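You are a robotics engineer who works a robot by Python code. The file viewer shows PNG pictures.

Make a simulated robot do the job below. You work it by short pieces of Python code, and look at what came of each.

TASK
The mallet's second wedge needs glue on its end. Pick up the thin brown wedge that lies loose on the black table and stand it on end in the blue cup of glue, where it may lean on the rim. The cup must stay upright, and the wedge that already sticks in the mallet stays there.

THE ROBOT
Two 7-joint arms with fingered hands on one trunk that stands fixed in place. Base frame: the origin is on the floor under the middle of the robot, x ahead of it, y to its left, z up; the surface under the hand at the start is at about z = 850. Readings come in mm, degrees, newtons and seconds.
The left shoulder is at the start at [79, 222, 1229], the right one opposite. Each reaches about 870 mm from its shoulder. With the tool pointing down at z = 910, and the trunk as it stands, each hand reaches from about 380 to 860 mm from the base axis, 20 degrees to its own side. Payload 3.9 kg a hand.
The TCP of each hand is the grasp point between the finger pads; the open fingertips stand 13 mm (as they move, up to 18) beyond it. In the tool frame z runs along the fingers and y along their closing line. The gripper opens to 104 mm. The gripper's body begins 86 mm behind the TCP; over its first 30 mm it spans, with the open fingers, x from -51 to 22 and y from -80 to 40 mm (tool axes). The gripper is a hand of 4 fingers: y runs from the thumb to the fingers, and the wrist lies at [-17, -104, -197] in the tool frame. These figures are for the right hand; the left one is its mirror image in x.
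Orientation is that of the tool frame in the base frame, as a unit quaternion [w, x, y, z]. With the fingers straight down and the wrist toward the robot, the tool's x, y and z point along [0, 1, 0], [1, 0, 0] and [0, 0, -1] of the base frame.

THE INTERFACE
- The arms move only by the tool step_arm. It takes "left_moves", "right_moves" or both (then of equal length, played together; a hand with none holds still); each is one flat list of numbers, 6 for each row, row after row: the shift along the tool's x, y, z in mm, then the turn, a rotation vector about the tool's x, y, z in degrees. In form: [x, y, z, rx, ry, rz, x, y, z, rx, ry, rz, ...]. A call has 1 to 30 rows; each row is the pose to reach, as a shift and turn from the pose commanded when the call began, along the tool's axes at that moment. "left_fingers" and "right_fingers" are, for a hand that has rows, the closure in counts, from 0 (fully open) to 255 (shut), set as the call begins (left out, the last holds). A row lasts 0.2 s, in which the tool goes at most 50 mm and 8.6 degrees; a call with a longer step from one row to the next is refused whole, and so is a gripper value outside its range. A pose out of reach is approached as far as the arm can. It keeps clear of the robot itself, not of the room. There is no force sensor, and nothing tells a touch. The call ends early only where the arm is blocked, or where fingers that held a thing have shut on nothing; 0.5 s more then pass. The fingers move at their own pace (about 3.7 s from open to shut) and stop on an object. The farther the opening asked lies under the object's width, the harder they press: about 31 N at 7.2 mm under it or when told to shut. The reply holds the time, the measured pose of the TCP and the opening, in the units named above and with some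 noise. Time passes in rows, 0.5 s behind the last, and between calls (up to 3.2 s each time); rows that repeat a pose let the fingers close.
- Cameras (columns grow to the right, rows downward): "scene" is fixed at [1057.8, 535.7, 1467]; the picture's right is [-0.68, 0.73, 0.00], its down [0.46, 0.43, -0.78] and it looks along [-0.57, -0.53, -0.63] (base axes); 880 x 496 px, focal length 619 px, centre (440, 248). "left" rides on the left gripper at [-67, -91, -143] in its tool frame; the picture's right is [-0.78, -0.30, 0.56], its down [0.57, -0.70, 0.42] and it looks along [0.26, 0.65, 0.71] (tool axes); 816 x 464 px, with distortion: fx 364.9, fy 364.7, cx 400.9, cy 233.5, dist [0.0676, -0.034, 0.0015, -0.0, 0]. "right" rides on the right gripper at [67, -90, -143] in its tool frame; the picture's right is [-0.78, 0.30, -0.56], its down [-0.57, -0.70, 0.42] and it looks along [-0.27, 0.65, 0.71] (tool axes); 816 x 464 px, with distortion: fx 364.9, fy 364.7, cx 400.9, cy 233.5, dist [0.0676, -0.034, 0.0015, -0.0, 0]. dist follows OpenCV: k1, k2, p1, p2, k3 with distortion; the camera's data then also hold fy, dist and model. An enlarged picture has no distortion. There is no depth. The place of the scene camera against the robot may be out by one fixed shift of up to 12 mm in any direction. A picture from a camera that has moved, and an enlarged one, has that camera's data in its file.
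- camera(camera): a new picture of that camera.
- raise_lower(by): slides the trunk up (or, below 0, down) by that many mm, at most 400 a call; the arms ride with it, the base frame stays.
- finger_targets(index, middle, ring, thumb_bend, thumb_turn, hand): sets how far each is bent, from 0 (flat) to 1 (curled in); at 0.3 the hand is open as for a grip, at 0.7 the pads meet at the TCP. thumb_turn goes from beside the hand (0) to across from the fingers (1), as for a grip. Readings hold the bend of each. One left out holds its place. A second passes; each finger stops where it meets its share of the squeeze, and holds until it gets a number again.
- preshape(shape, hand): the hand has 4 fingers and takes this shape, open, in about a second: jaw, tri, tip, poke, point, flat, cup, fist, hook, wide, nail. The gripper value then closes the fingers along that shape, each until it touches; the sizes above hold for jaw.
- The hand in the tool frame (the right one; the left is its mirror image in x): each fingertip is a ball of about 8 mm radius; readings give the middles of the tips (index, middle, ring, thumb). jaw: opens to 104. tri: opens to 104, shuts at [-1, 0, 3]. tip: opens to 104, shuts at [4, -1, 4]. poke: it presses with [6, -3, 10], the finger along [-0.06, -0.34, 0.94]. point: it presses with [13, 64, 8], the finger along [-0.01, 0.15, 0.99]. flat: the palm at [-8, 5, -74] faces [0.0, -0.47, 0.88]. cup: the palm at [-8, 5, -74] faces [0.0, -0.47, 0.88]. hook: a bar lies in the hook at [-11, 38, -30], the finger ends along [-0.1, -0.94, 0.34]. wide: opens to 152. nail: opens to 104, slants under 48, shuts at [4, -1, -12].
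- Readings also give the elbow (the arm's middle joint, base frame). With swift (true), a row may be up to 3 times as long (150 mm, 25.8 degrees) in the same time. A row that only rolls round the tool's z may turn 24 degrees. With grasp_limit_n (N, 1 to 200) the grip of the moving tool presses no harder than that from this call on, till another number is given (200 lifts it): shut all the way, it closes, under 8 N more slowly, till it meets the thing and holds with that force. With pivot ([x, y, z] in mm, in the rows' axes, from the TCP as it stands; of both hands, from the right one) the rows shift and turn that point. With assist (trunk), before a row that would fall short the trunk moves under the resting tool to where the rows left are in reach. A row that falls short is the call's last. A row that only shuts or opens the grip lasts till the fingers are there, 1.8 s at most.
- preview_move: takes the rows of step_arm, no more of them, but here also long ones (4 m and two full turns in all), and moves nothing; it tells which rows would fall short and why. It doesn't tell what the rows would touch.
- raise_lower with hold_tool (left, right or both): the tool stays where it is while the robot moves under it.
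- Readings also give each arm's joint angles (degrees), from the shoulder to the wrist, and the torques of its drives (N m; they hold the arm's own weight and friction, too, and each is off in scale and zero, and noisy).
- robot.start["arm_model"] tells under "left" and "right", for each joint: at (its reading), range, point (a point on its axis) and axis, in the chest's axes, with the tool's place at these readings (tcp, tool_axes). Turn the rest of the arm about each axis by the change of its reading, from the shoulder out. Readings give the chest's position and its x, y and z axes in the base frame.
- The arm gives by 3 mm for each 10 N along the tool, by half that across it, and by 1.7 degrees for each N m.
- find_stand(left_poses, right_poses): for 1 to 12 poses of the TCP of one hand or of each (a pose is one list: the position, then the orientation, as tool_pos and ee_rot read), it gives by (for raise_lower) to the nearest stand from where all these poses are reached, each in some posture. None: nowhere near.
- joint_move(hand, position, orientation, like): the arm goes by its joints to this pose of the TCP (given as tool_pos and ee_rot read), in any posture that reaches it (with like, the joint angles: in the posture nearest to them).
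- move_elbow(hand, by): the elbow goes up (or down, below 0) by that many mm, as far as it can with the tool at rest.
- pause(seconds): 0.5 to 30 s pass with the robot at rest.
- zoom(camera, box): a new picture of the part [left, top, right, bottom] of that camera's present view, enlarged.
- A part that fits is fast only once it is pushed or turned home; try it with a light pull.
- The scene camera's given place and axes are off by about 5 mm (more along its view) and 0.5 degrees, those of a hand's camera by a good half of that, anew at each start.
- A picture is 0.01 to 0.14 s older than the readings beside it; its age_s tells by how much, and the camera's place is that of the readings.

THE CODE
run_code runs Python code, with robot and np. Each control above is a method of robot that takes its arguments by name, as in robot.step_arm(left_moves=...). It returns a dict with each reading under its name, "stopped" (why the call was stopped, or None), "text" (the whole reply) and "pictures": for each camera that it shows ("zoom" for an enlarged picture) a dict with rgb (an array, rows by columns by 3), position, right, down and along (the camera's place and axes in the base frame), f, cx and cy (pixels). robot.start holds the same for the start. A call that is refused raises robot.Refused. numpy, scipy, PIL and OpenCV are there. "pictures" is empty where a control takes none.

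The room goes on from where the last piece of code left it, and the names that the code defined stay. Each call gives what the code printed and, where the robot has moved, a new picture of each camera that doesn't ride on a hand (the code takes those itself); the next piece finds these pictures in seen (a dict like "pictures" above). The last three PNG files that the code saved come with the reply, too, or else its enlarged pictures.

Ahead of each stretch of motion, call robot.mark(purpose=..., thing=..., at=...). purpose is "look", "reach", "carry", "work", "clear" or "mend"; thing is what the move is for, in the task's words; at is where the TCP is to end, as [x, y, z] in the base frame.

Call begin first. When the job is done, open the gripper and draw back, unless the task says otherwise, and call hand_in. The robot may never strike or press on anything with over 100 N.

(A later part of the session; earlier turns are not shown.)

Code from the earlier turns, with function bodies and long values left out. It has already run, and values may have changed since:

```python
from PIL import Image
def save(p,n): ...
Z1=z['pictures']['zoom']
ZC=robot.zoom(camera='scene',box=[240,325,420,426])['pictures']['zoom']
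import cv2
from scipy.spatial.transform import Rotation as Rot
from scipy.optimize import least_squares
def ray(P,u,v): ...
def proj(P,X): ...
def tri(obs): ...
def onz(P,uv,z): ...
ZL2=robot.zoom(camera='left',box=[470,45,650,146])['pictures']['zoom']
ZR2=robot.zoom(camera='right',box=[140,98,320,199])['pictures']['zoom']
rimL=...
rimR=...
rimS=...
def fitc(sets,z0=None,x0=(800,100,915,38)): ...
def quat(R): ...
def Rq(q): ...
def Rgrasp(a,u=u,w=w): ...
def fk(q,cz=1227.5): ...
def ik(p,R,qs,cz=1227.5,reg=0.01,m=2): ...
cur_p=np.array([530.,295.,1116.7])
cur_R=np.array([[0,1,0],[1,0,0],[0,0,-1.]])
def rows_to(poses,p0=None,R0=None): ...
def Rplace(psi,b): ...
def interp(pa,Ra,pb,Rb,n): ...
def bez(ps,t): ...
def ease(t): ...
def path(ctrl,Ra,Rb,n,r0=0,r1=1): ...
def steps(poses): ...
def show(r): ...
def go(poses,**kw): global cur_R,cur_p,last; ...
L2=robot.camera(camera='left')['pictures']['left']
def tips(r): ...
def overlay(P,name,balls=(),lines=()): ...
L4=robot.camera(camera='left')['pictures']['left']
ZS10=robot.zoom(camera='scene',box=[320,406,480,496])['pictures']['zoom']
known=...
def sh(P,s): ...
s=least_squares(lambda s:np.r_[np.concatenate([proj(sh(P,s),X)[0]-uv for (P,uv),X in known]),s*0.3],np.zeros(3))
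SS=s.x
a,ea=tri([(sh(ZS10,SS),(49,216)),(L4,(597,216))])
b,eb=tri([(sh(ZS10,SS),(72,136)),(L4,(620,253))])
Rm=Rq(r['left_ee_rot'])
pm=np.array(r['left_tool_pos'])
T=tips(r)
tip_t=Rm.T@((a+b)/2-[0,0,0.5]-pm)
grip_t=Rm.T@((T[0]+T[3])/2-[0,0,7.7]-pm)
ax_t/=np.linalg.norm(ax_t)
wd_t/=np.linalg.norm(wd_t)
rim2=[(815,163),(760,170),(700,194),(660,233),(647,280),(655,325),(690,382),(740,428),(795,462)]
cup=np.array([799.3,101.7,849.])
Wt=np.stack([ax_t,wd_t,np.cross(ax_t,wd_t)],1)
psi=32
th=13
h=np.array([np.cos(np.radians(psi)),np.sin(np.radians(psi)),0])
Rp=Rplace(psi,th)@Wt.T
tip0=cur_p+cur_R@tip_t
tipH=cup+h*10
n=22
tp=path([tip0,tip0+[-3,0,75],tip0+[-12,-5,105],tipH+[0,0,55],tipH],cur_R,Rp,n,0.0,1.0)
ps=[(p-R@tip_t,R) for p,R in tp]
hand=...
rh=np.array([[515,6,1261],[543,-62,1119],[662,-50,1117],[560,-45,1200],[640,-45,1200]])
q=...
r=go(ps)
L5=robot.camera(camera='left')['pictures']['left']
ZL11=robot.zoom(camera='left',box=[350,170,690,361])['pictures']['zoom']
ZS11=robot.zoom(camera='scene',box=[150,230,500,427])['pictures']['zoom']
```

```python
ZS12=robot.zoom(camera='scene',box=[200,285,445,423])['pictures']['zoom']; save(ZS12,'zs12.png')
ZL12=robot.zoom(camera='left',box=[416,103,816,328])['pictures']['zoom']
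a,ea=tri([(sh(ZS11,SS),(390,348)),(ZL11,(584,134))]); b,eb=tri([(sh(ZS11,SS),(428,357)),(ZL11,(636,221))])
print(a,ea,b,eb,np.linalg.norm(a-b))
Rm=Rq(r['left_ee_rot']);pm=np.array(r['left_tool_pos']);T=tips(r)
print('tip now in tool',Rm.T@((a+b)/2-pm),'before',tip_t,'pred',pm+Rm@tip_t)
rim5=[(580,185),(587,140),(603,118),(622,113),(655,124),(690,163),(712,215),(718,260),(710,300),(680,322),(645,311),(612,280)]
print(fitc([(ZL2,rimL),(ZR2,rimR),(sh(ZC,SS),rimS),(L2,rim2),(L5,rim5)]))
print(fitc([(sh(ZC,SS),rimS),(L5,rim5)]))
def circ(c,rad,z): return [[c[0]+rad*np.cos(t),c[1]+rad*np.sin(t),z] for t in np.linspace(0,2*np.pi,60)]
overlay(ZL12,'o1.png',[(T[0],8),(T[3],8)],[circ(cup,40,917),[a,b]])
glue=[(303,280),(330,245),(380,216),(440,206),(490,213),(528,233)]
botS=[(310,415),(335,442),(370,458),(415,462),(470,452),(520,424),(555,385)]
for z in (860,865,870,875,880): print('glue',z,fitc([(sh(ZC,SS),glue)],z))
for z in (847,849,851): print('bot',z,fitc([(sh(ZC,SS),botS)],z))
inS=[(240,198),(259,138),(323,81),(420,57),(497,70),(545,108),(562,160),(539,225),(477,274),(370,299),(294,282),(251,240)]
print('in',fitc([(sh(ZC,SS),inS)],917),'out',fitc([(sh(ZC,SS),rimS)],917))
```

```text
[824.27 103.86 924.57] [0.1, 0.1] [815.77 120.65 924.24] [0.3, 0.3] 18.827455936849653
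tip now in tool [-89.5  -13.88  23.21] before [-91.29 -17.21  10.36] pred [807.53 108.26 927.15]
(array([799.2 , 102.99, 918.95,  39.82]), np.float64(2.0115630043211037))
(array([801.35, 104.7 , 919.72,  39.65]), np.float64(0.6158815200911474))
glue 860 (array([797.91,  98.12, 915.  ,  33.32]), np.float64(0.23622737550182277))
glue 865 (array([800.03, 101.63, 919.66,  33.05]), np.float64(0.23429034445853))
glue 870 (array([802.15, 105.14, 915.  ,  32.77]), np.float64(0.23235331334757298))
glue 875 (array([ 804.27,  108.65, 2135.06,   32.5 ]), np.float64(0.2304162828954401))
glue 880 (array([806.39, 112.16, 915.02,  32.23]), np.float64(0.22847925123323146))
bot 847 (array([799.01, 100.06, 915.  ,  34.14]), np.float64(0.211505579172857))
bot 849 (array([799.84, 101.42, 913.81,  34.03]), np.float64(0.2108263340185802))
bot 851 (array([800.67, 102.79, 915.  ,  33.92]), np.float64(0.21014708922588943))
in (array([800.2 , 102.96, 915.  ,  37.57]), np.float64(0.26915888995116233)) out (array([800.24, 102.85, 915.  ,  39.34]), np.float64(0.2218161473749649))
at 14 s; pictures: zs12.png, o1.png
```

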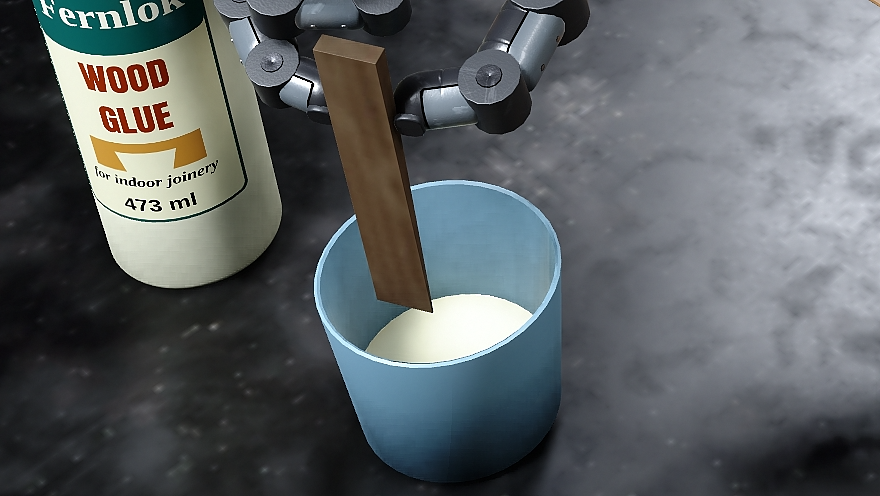

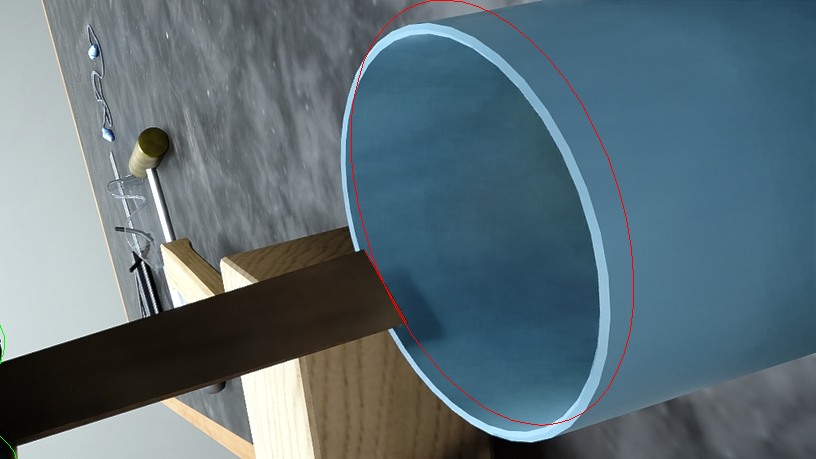

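```python
print('fk',fk(np.array(r['left_joint angles']),1226.3)[0],pm)
cup2=np.array([801.35,104.7,919.7])
tipw=(a+b)/2; gripw=pm+Rm@np.array([-3.3,-3.4,-4.6])
axw=(gripw-tipw)/np.linalg.norm(gripw-tipw)
psi=27; h=np.array([np.cos(np.radians(psi)),np.sin(np.radians(psi)),0]); sd=np.cross([0,0,1.],h)
print('lean',np.degrees(np.arcsin(axw@h)),'side',np.degrees(np.arcsin(axw@sd)),np.linalg.norm(gripw-tipw))
tip_t2=Rm.T@(tipw-pm)
want=np.array([0,0,np.cos(np.radians(10))])+h*np.sin(np.radians(10))
rv=np.cross(axw,want); dR=Rot.from_rotvec(rv/np.linalg.norm(rv)*np.arcsin(np.linalg.norm(rv))).as_matrix()
tgt=cup2+h*19; tgt[2]=tipw[2]-61
d=tgt-tipw; print(d,np.degrees(rv))
t0=cur_p+cur_R@tip_t2
tp=path([t0,t0+d],cur_R,dR@cur_R,9,0.1,1.0)
ps=[(p-R@tip_t2,R) for p,R in tp]
print(steps(ps),ps[-1][0])
pv=robot.preview_move(left_moves=rows_to(ps))['text']; print(pv)
if pv.startswith('every row'):
    robot.mark(purpose='carry',thing='thin brown wedge',at=[float(x) for x in ps[-1][0]+h*5-[0,0,7]])
    r=go(ps)
    L6=robot.camera(camera='left')['pictures']['left']; save(L6,'l6.png')
    ZS13=robot.zoom(camera='scene',box=[200,285,445,423])['pictures']['zoom']; save(ZS13,'zs13.png')
    ZR13=robot.zoom(camera='right',box=[110,60,350,196])['pictures']['zoom']; save(ZR13,'zr13.png')
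```

```text
fk [ 828.57  118.13 1017.62] [ 830.5  119.9 1017. ]
lean 4.357957638299265 side 2.8062149076495597 91.17976454494004
[ -1.74   1.07 -61.  ] [-0.09  6.26 -0.49]
(np.float64(11.015145129739931), np.float64(1.1946318755170573)) [838.81 119.34 957.31]
every row is in reach
left fingertips at the last pose, as now bent (base frame): [[833.0, 102.0, 956.0], [801.0, 101.0, 990.0], [800.0, 106.0, 1010.0], [818.0, 128.0, 960.0]]
stopped None
clock 16.5
left_tool_pos [838.7, 119.2, 955.7]
left_ee_rot [-0.117, 0.808, 0.279, 0.506]
left_grip_width 12.7
left_bend [0.74, 0.97, 0.99, 0.5, 1.0]
left_fingertips [[-8.0, 12.4, -12.3], [10.5, -2.7, -52.3], [29.6, -5.9, -59.3], [-0.8, -17.5, -14.1]]
left_joint angles [56.5, 26.5, -64.1, 52.7, -15.1, -26.7, 21.9]
left_joint torques [18.21, 4.22, 6.74, 4.65, -0.52, -0.24, 0.04]
chest position [0.1, 0.0, 1226.3]
index [833.84 100.61 955.46] thumb [817.87 126.59 959.86] cmd [838.81 119.34 957.31]
at 17 s; pictures: scene, l6.png, zs13.png, zr13.png
```

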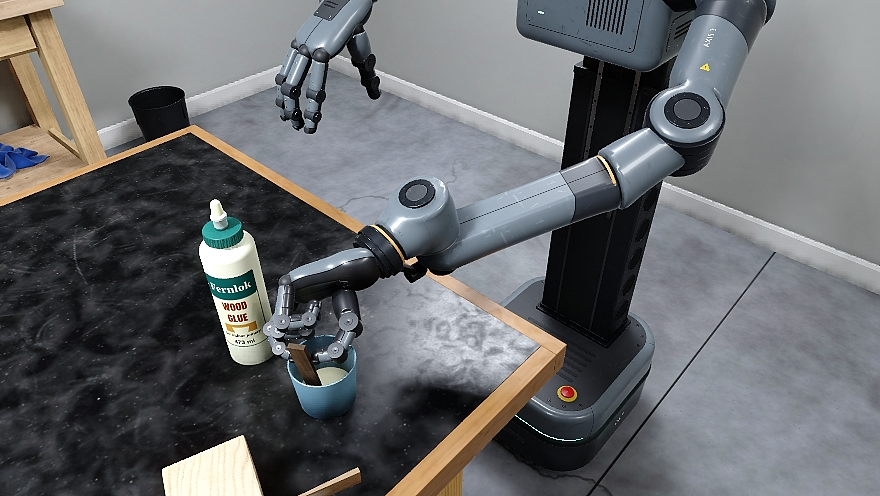

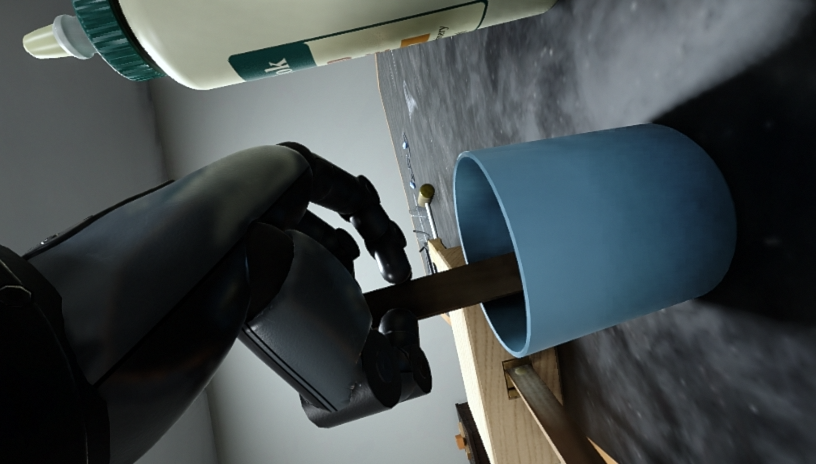

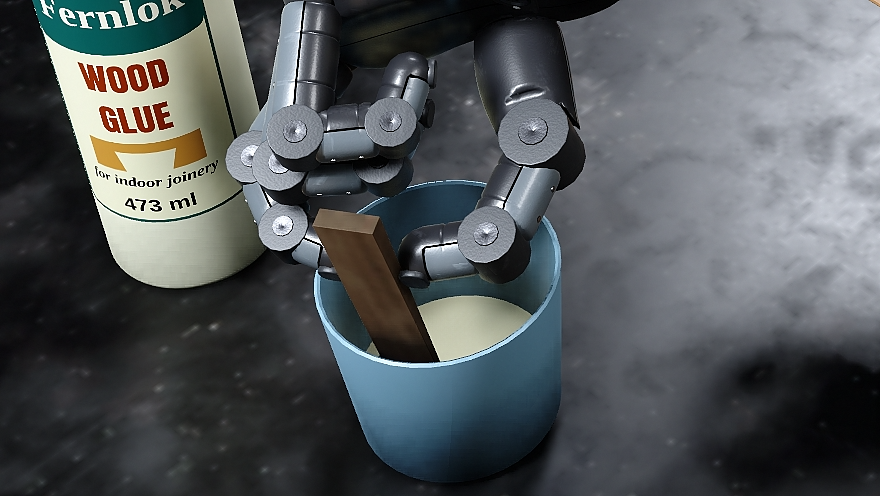

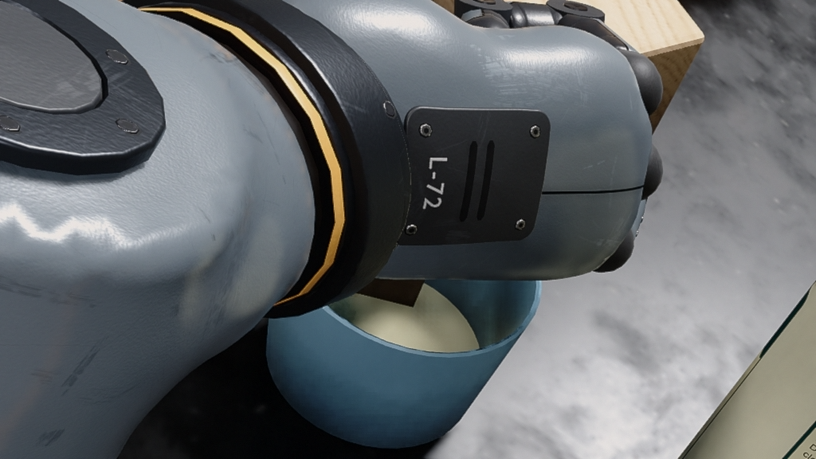

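```python
Rm=Rq(r['left_ee_rot']);pm=np.array(r['left_tool_pos']);T=tips(r)
ZR14=robot.zoom(camera='right',box=[170,110,306,187])['pictures']['zoom']
ZL14=robot.zoom(camera='left',box=[350,125,770,361])['pictures']['zoom']
ZS14=robot.zoom(camera='scene',box=[250,325,397,408])['pictures']['zoom']
rim6=[(453,190),(455,162),(467,151),(487,172),(510,220),(526,280),(531,325),(522,357),(500,345),(482,310),(463,252)]
print(fitc([(sh(ZC,SS),rimS),(L6,rim6)]))
tp_=pm+Rm@tip_t2; gp_=pm+Rm@np.array([-3.3,-3.4,-4.6]); print('tip pred',tp_,'grip',gp_)
for z in (865,867):
    print(z,onz(ZR13,(413,307),z),onz(ZR13,(358,293),z))
glueR=[(275,198),(305,186),(345,183),(400,192),(450,217),(490,255),(507,292)]
for z in (864,866,868): print('glueR',z,fitc([(ZR2,glueR)],z))
def gam(P,g=0.55):
    Q=dict(P);Q['rgb']=(255*(P['rgb']/255.)**g).astype(np.uint8);return Q
save(ZR14,'a.png');overlay(gam(ZL14),'b.png',[],[[tp_,gp_]]);overlay(sh(gam(ZS14,0.8),SS),'c.png',[],[[tp_,gp_+(gp_-tp_)*29/91]])
```

```text
(array([800.67, 104.86, 918.81,  39.91]), np.float64(1.04653493697623))
tip pred [818.5  111.73 864.72] grip [832.21 118.71 954.59]
865 [819.98 102.99 865.  ] [810.89 118.94 865.  ]
867 [818.44 102.5  867.  ] [809.39 118.37 867.  ]
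glueR 864 (array([ 800.64,  101.78, -305.03,   33.65]), np.float64(0.13714210624800008))
glueR 866 (array([799.2 , 101.3 , 915.  ,  33.48]), np.float64(0.13645190943356705))
glueR 868 (array([797.76, 100.81, 905.53,  33.31]), np.float64(0.13576171266350545))
at 17 s; pictures: a.png, b.png, c.png
```

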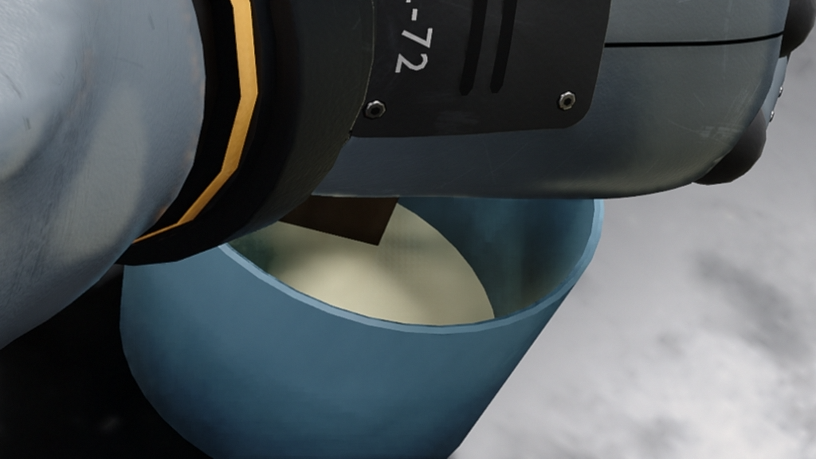

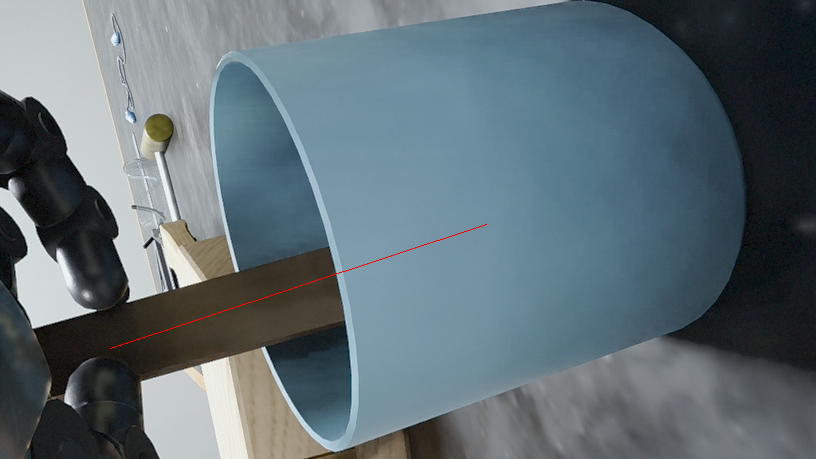

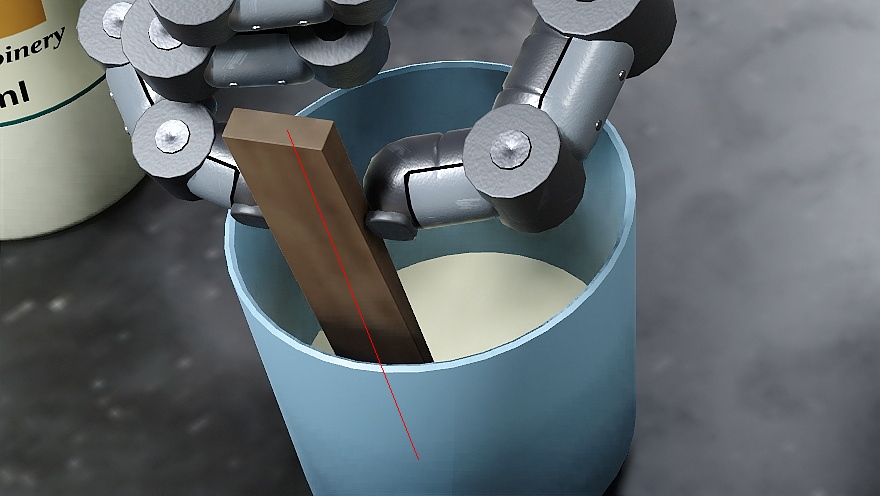

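```python
t0=cur_p+cur_R@tip_t2
dR=Rot.from_rotvec(sd*np.radians(3.2)).as_matrix()
tp=path([t0,t0+h*0.3+sd*0.7+[0,0,-9.5]],cur_R,dR@cur_R,5)
ps=[(p-R@tip_t2,R) for p,R in tp]
print(ps[-1][0])
r=go(ps)
Rm=Rq(r['left_ee_rot']);pm=np.array(r['left_tool_pos'])
tp_=pm+Rm@tip_t2; gp_=pm+Rm@np.array([-3.3,-3.4,-4.6]); print('tip pred',tp_,'grip',gp_)
ZR15=robot.zoom(camera='right',box=[170,110,306,187])['pictures']['zoom']
ZL15=robot.zoom(camera='left',box=[350,125,770,361])['pictures']['zoom']
ZS15=robot.zoom(camera='scene',box=[250,325,397,408])['pictures']['zoom']
save(ZR15,'a.png');overlay(gam(ZL15),'b.png',[],[[tp_,gp_]]);overlay(sh(gam(ZS15,0.8),SS),'c.png',[],[[tp_,gp_+(gp_-tp_)*29/91]])
```

```text
[843.25 122.39 946.48]
stopped None
clock 17.8
left_tool_pos [842.6, 122.1, 946.8]
left_ee_rot [-0.113, 0.822, 0.281, 0.483]
left_grip_width 12.7
left_bend [0.74, 0.97, 0.99, 0.5, 1.0]
left_fingertips [[-8.0, 12.4, -12.3], [10.5, -2.7, -52.3], [29.6, -5.9, -59.3], [-0.8, -17.5, -14.1]]
left_joint angles [58.0, 25.6, -65.4, 49.7, -8.9, -24.7, 19.3]
left_joint torques [17.95, 3.98, 6.38, 4.04, -0.44, -0.02, 0.04]
chest position [0.0, -0.1, 1226.3]
index [837.69 103.53 947.26] thumb [822.02 129.67 951.78] cmd [843.25 122.39 946.48]
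tip pred [817.98 112.49 857.12] grip [836.06 121.61 946.02]
at 18 s; pictures: scene, a.png, b.png, c.png
```

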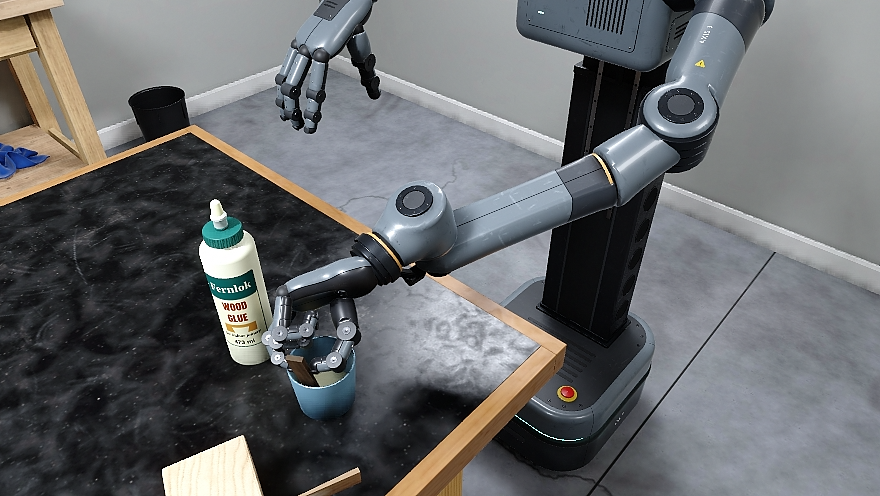

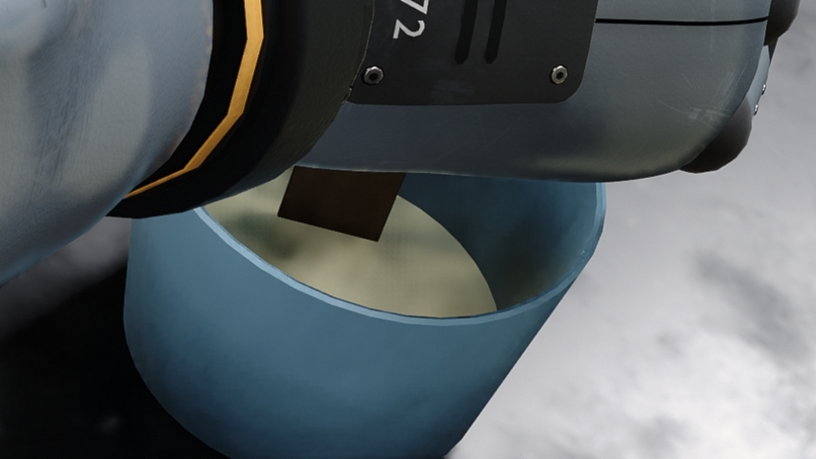

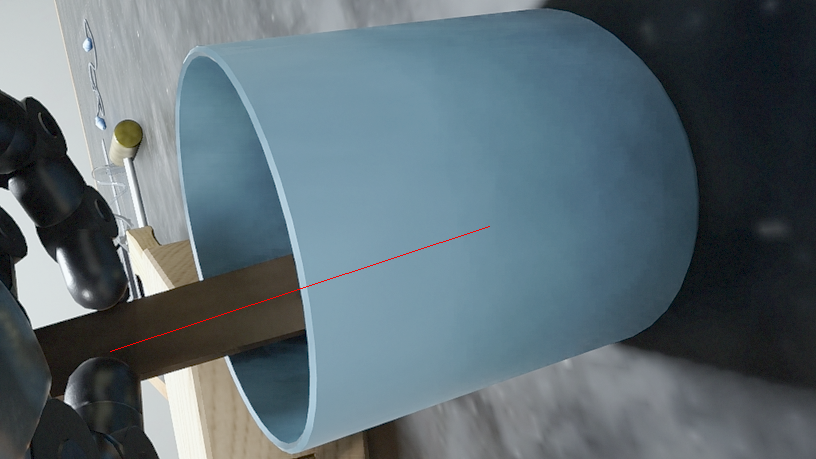

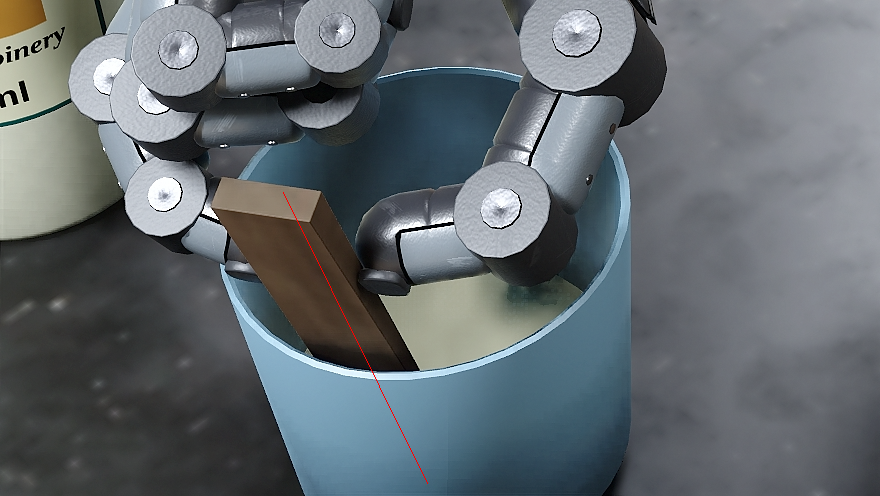

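```python
ZC2=robot.zoom(camera='scene',box=[240,325,420,426])['pictures']['zoom']
ZR16=robot.zoom(camera='right',box=[140,98,320,199])['pictures']['zoom']
def mix(A,B,n):
    a=cv2.cvtColor(gam(A,0.6)['rgb'],cv2.COLOR_RGB2GRAY);b=cv2.cvtColor(gam(B,0.6)['rgb'],cv2.COLOR_RGB2GRAY)
    Image.fromarray(np.dstack([a,b,b])).save(n)
def blue(P):
    x=cv2.GaussianBlur(P['rgb'].astype(float),(0,0),1.0);return ((x[...,2]-x[...,0])/(x[...,2]+x[...,0]+6)>0.17)
for A,B,n in((ZC,ZC2,'a.png'),(ZR2,ZR16,'b.png')):
    im=gam(B,0.6)['rgb'].copy()
    cs,_=cv2.findContours(blue(A).astype(np.uint8),cv2.RETR_EXTERNAL,cv2.CHAIN_APPROX_NONE)
    cv2.drawContours(im,[max(cs,key=cv2.contourArea)],-1,(255,0,0),1); Image.fromarray(im).save(n)
```

```text
at 18 s; pictures: a.png, b.png
```

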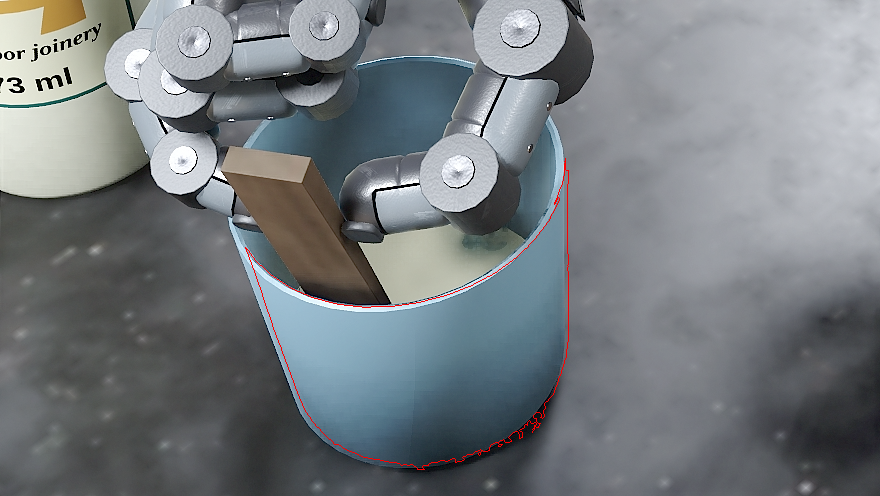

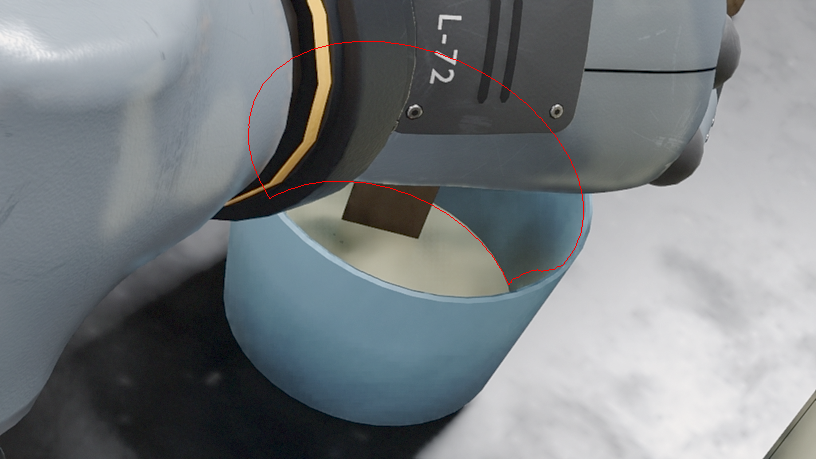

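```python
end=cur_p-h*115+sd*45+[0,0,85]
robot.mark(purpose='clear',thing='thin brown wedge',at=[float(x) for x in end])
ps=path([cur_p,cur_p-h*50+[0,0,35],end],cur_R,cur_R,10)
pv=robot.preview_move(left_moves=rows_to(ps))['text']; print(pv,end)
r=go([(cur_p,cur_R)],left_fingers=165)
if r['left_grip_width']>26 and pv.startswith('every row'):
    r=go(ps,left_fingers=0)
L7=robot.camera(camera='left')['pictures']['left']; save(L7,'a.png')
ZS17=robot.zoom(camera='scene',box=[225,315,425,428])['pictures']['zoom']; save(ZS17,'b.png')
R7=robot.camera(camera='right')['pictures']['right']; save(R7,'c.png')
```

```text
every row is in reach
left fingertips at the last pose, as now bent (base frame): [[715.0, 92.0, 1031.0], [684.0, 93.0, 1066.0], [685.0, 99.0, 1086.0], [699.0, 118.0, 1035.0]] [ 720.36  110.28 1031.48]
stopped None
clock 19.0
left_tool_pos [842.6, 122.2, 946.4]
left_ee_rot [-0.113, 0.822, 0.282, 0.482]
left_grip_width 37.4
left_bend [0.68, 0.94, 0.95, 0.46, 1.0]
left_fingertips [[-9.8, 24.6, -12.2], [10.9, -2.5, -46.5], [30.0, -7.2, -53.8], [-0.6, -28.0, -12.8]]
left_joint angles [58.0, 25.6, -65.4, 49.7, -8.9, -24.7, 19.4]
left_joint torques [18.48, 4.11, 6.42, 4.23, -0.54, -0.05, 0.05]
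chest position [0.1, 0.0, 1226.3]
index [844.1   93.08 946.35] thumb [817.02 138.96 950.  ] cmd [843.25 122.39 946.48]
stopped None
clock 21.4
left_tool_pos [719.2, 110.9, 1031.2]
left_ee_rot [-0.113, 0.822, 0.282, 0.482]
left_grip_width 100.5
left_bend [0.31, 0.93, 0.95, 0.32, 0.98]
left_fingertips [[-12.6, 58.0, 3.0], [11.0, -3.7, -45.5], [30.0, -7.2, -53.8], [0.0, -59.9, 1.2]]
left_joint angles [53.2, 47.6, -65.2, 98.8, -0.6, -51.7, 15.8]
left_joint torques [15.16, 4.29, 9.31, 3.97, -1.01, 0.01, 0.0]
chest position [-0.0, 0.2, 1226.8]
index [ 749.84   60.51 1023.88] thumb [ 685.79  160.3  1025.43] cmd [ 720.36  110.28 1031.48]
at 21 s; pictures: scene, a.png, b.png, c.png
```

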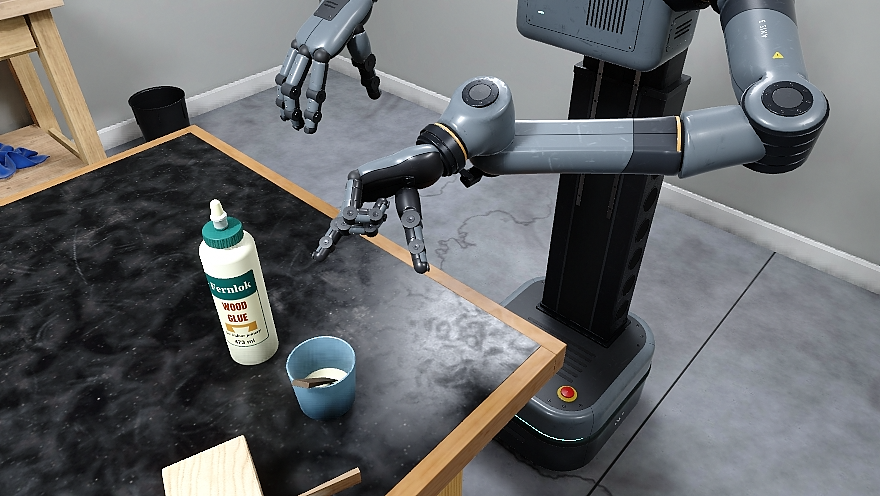

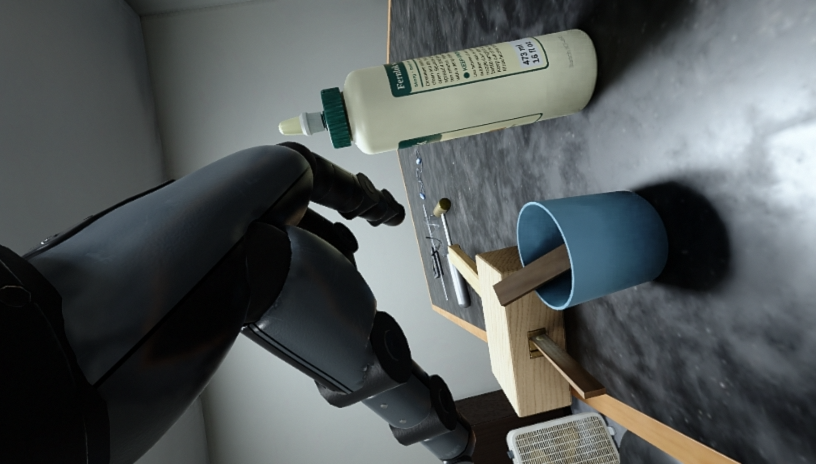

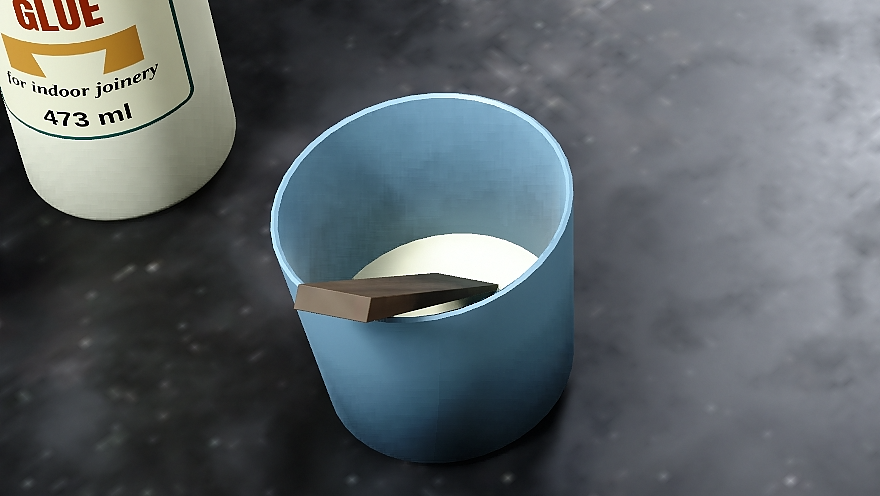

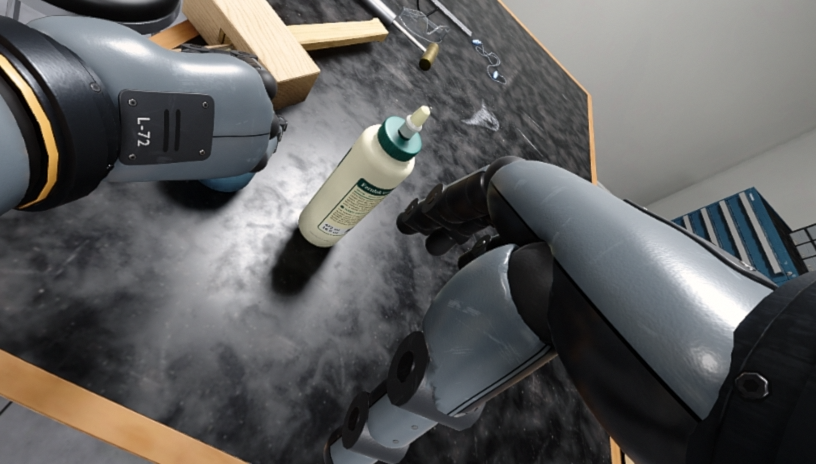

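```python
ZL18=robot.zoom(camera='left',box=[450,190,690,325])['pictures']['zoom']; save(gam(ZL18),'a.png')
ZS18=robot.zoom(camera='scene',box=[265,345,375,407])['pictures']['zoom']; save(gam(ZS18,0.8),'b.png')
r2=robot.pause(seconds=2)
ZS19=robot.zoom(camera='scene',box=[265,345,375,407])['pictures']['zoom']; save(gam(ZS19,0.8),'c.png')
d=np.abs(cv2.GaussianBlur(ZS18['rgb'].astype(float),(0,0),2)-cv2.GaussianBlur(ZS19['rgb'].astype(float),(0,0),2)); print(d.max(),d.mean(),r2['clock'])
```

```text
1.401370894773784 0.20738717119027805 23.4
at 23 s; pictures: scene, a.png, b.png, c.png
```

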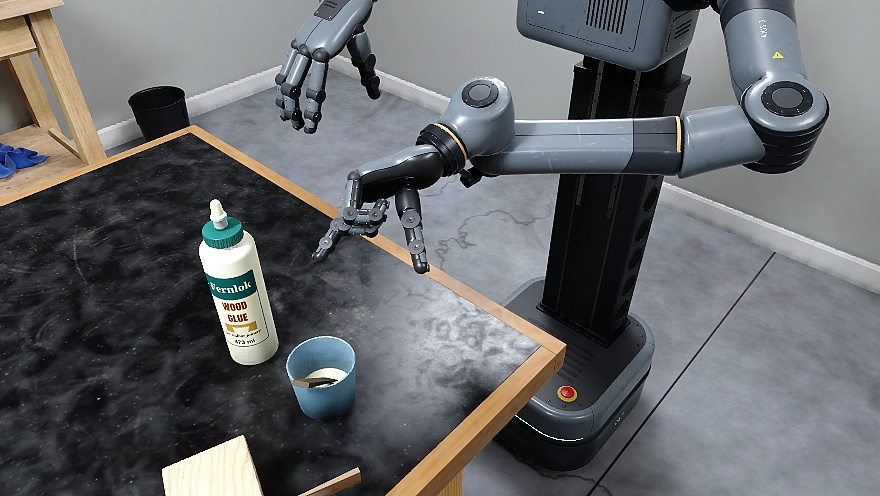

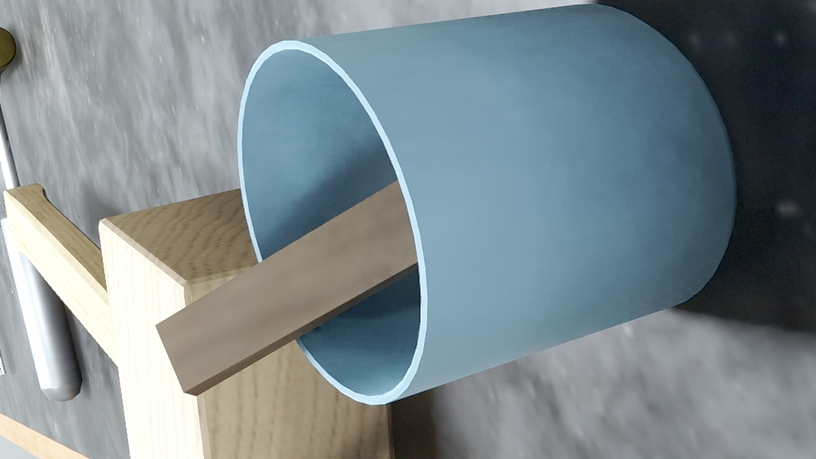

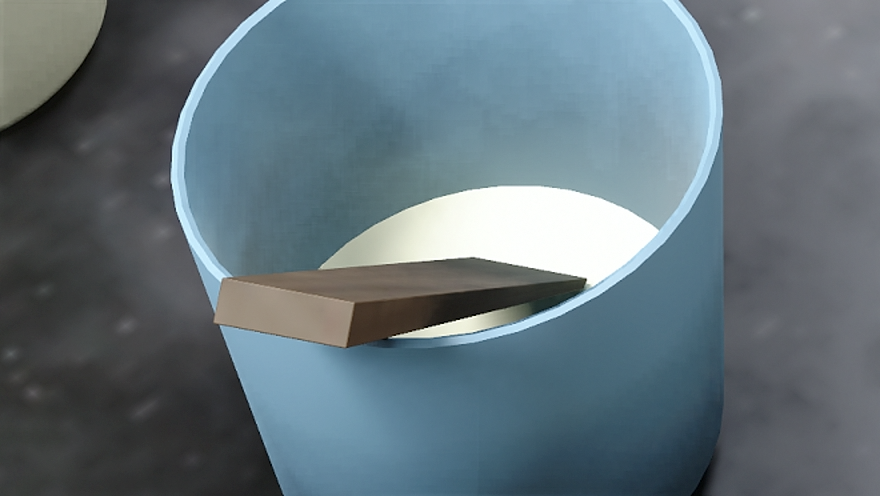

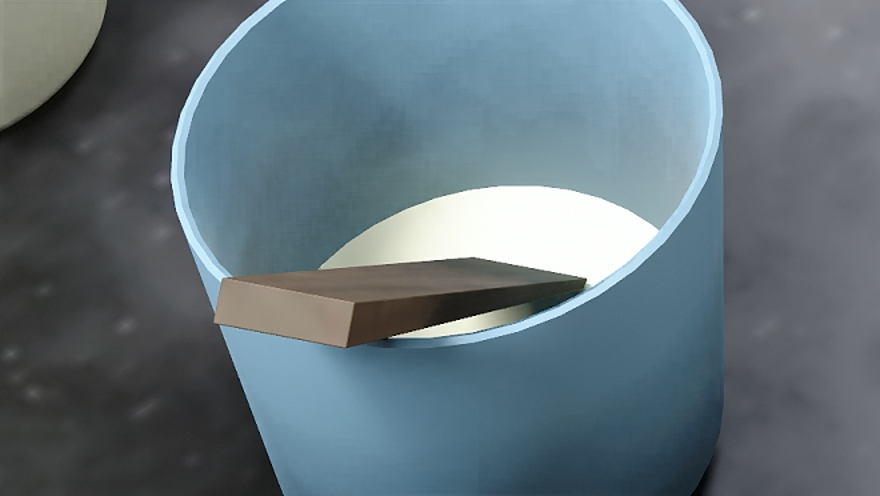

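```python
P=sh(ZS18,SS)
A,e1=tri([(P,(222,278)),(ZL18,(156,325))]);B,e2=tri([(P,(354,302)),(ZL18,(186,392))])
g1=onz(P,(473,258),866);g2=onz(P,(586,279),866)
print(A,e1,B,e2,g1,g2)
top=(A+B)/2;g=(g1+g2)/2;v=top-g;l=np.linalg.norm(v);v/=l
print('face lean',np.degrees(np.arccos(v[2])),'len above glue',l,'tip',top-v*120, 'r',np.linalg.norm((top-v*120)[:2]-[802,103]))
```

```text
[851.78 122.49 945.37] [0.4, 0.4] [842.28 138.77 945.22] [0.2, 0.2] [792.21  87.21 866.  ] [783.02 103.12 866.  ]
face lean 41.10839722060255 len above glue 105.23934245906916 tip [779.28  90.19 854.88] r 26.07871933535934
at 23 s; pictures: none, as the robot has not moved
```

Request:
hand_in()

```text
Handed in.
```

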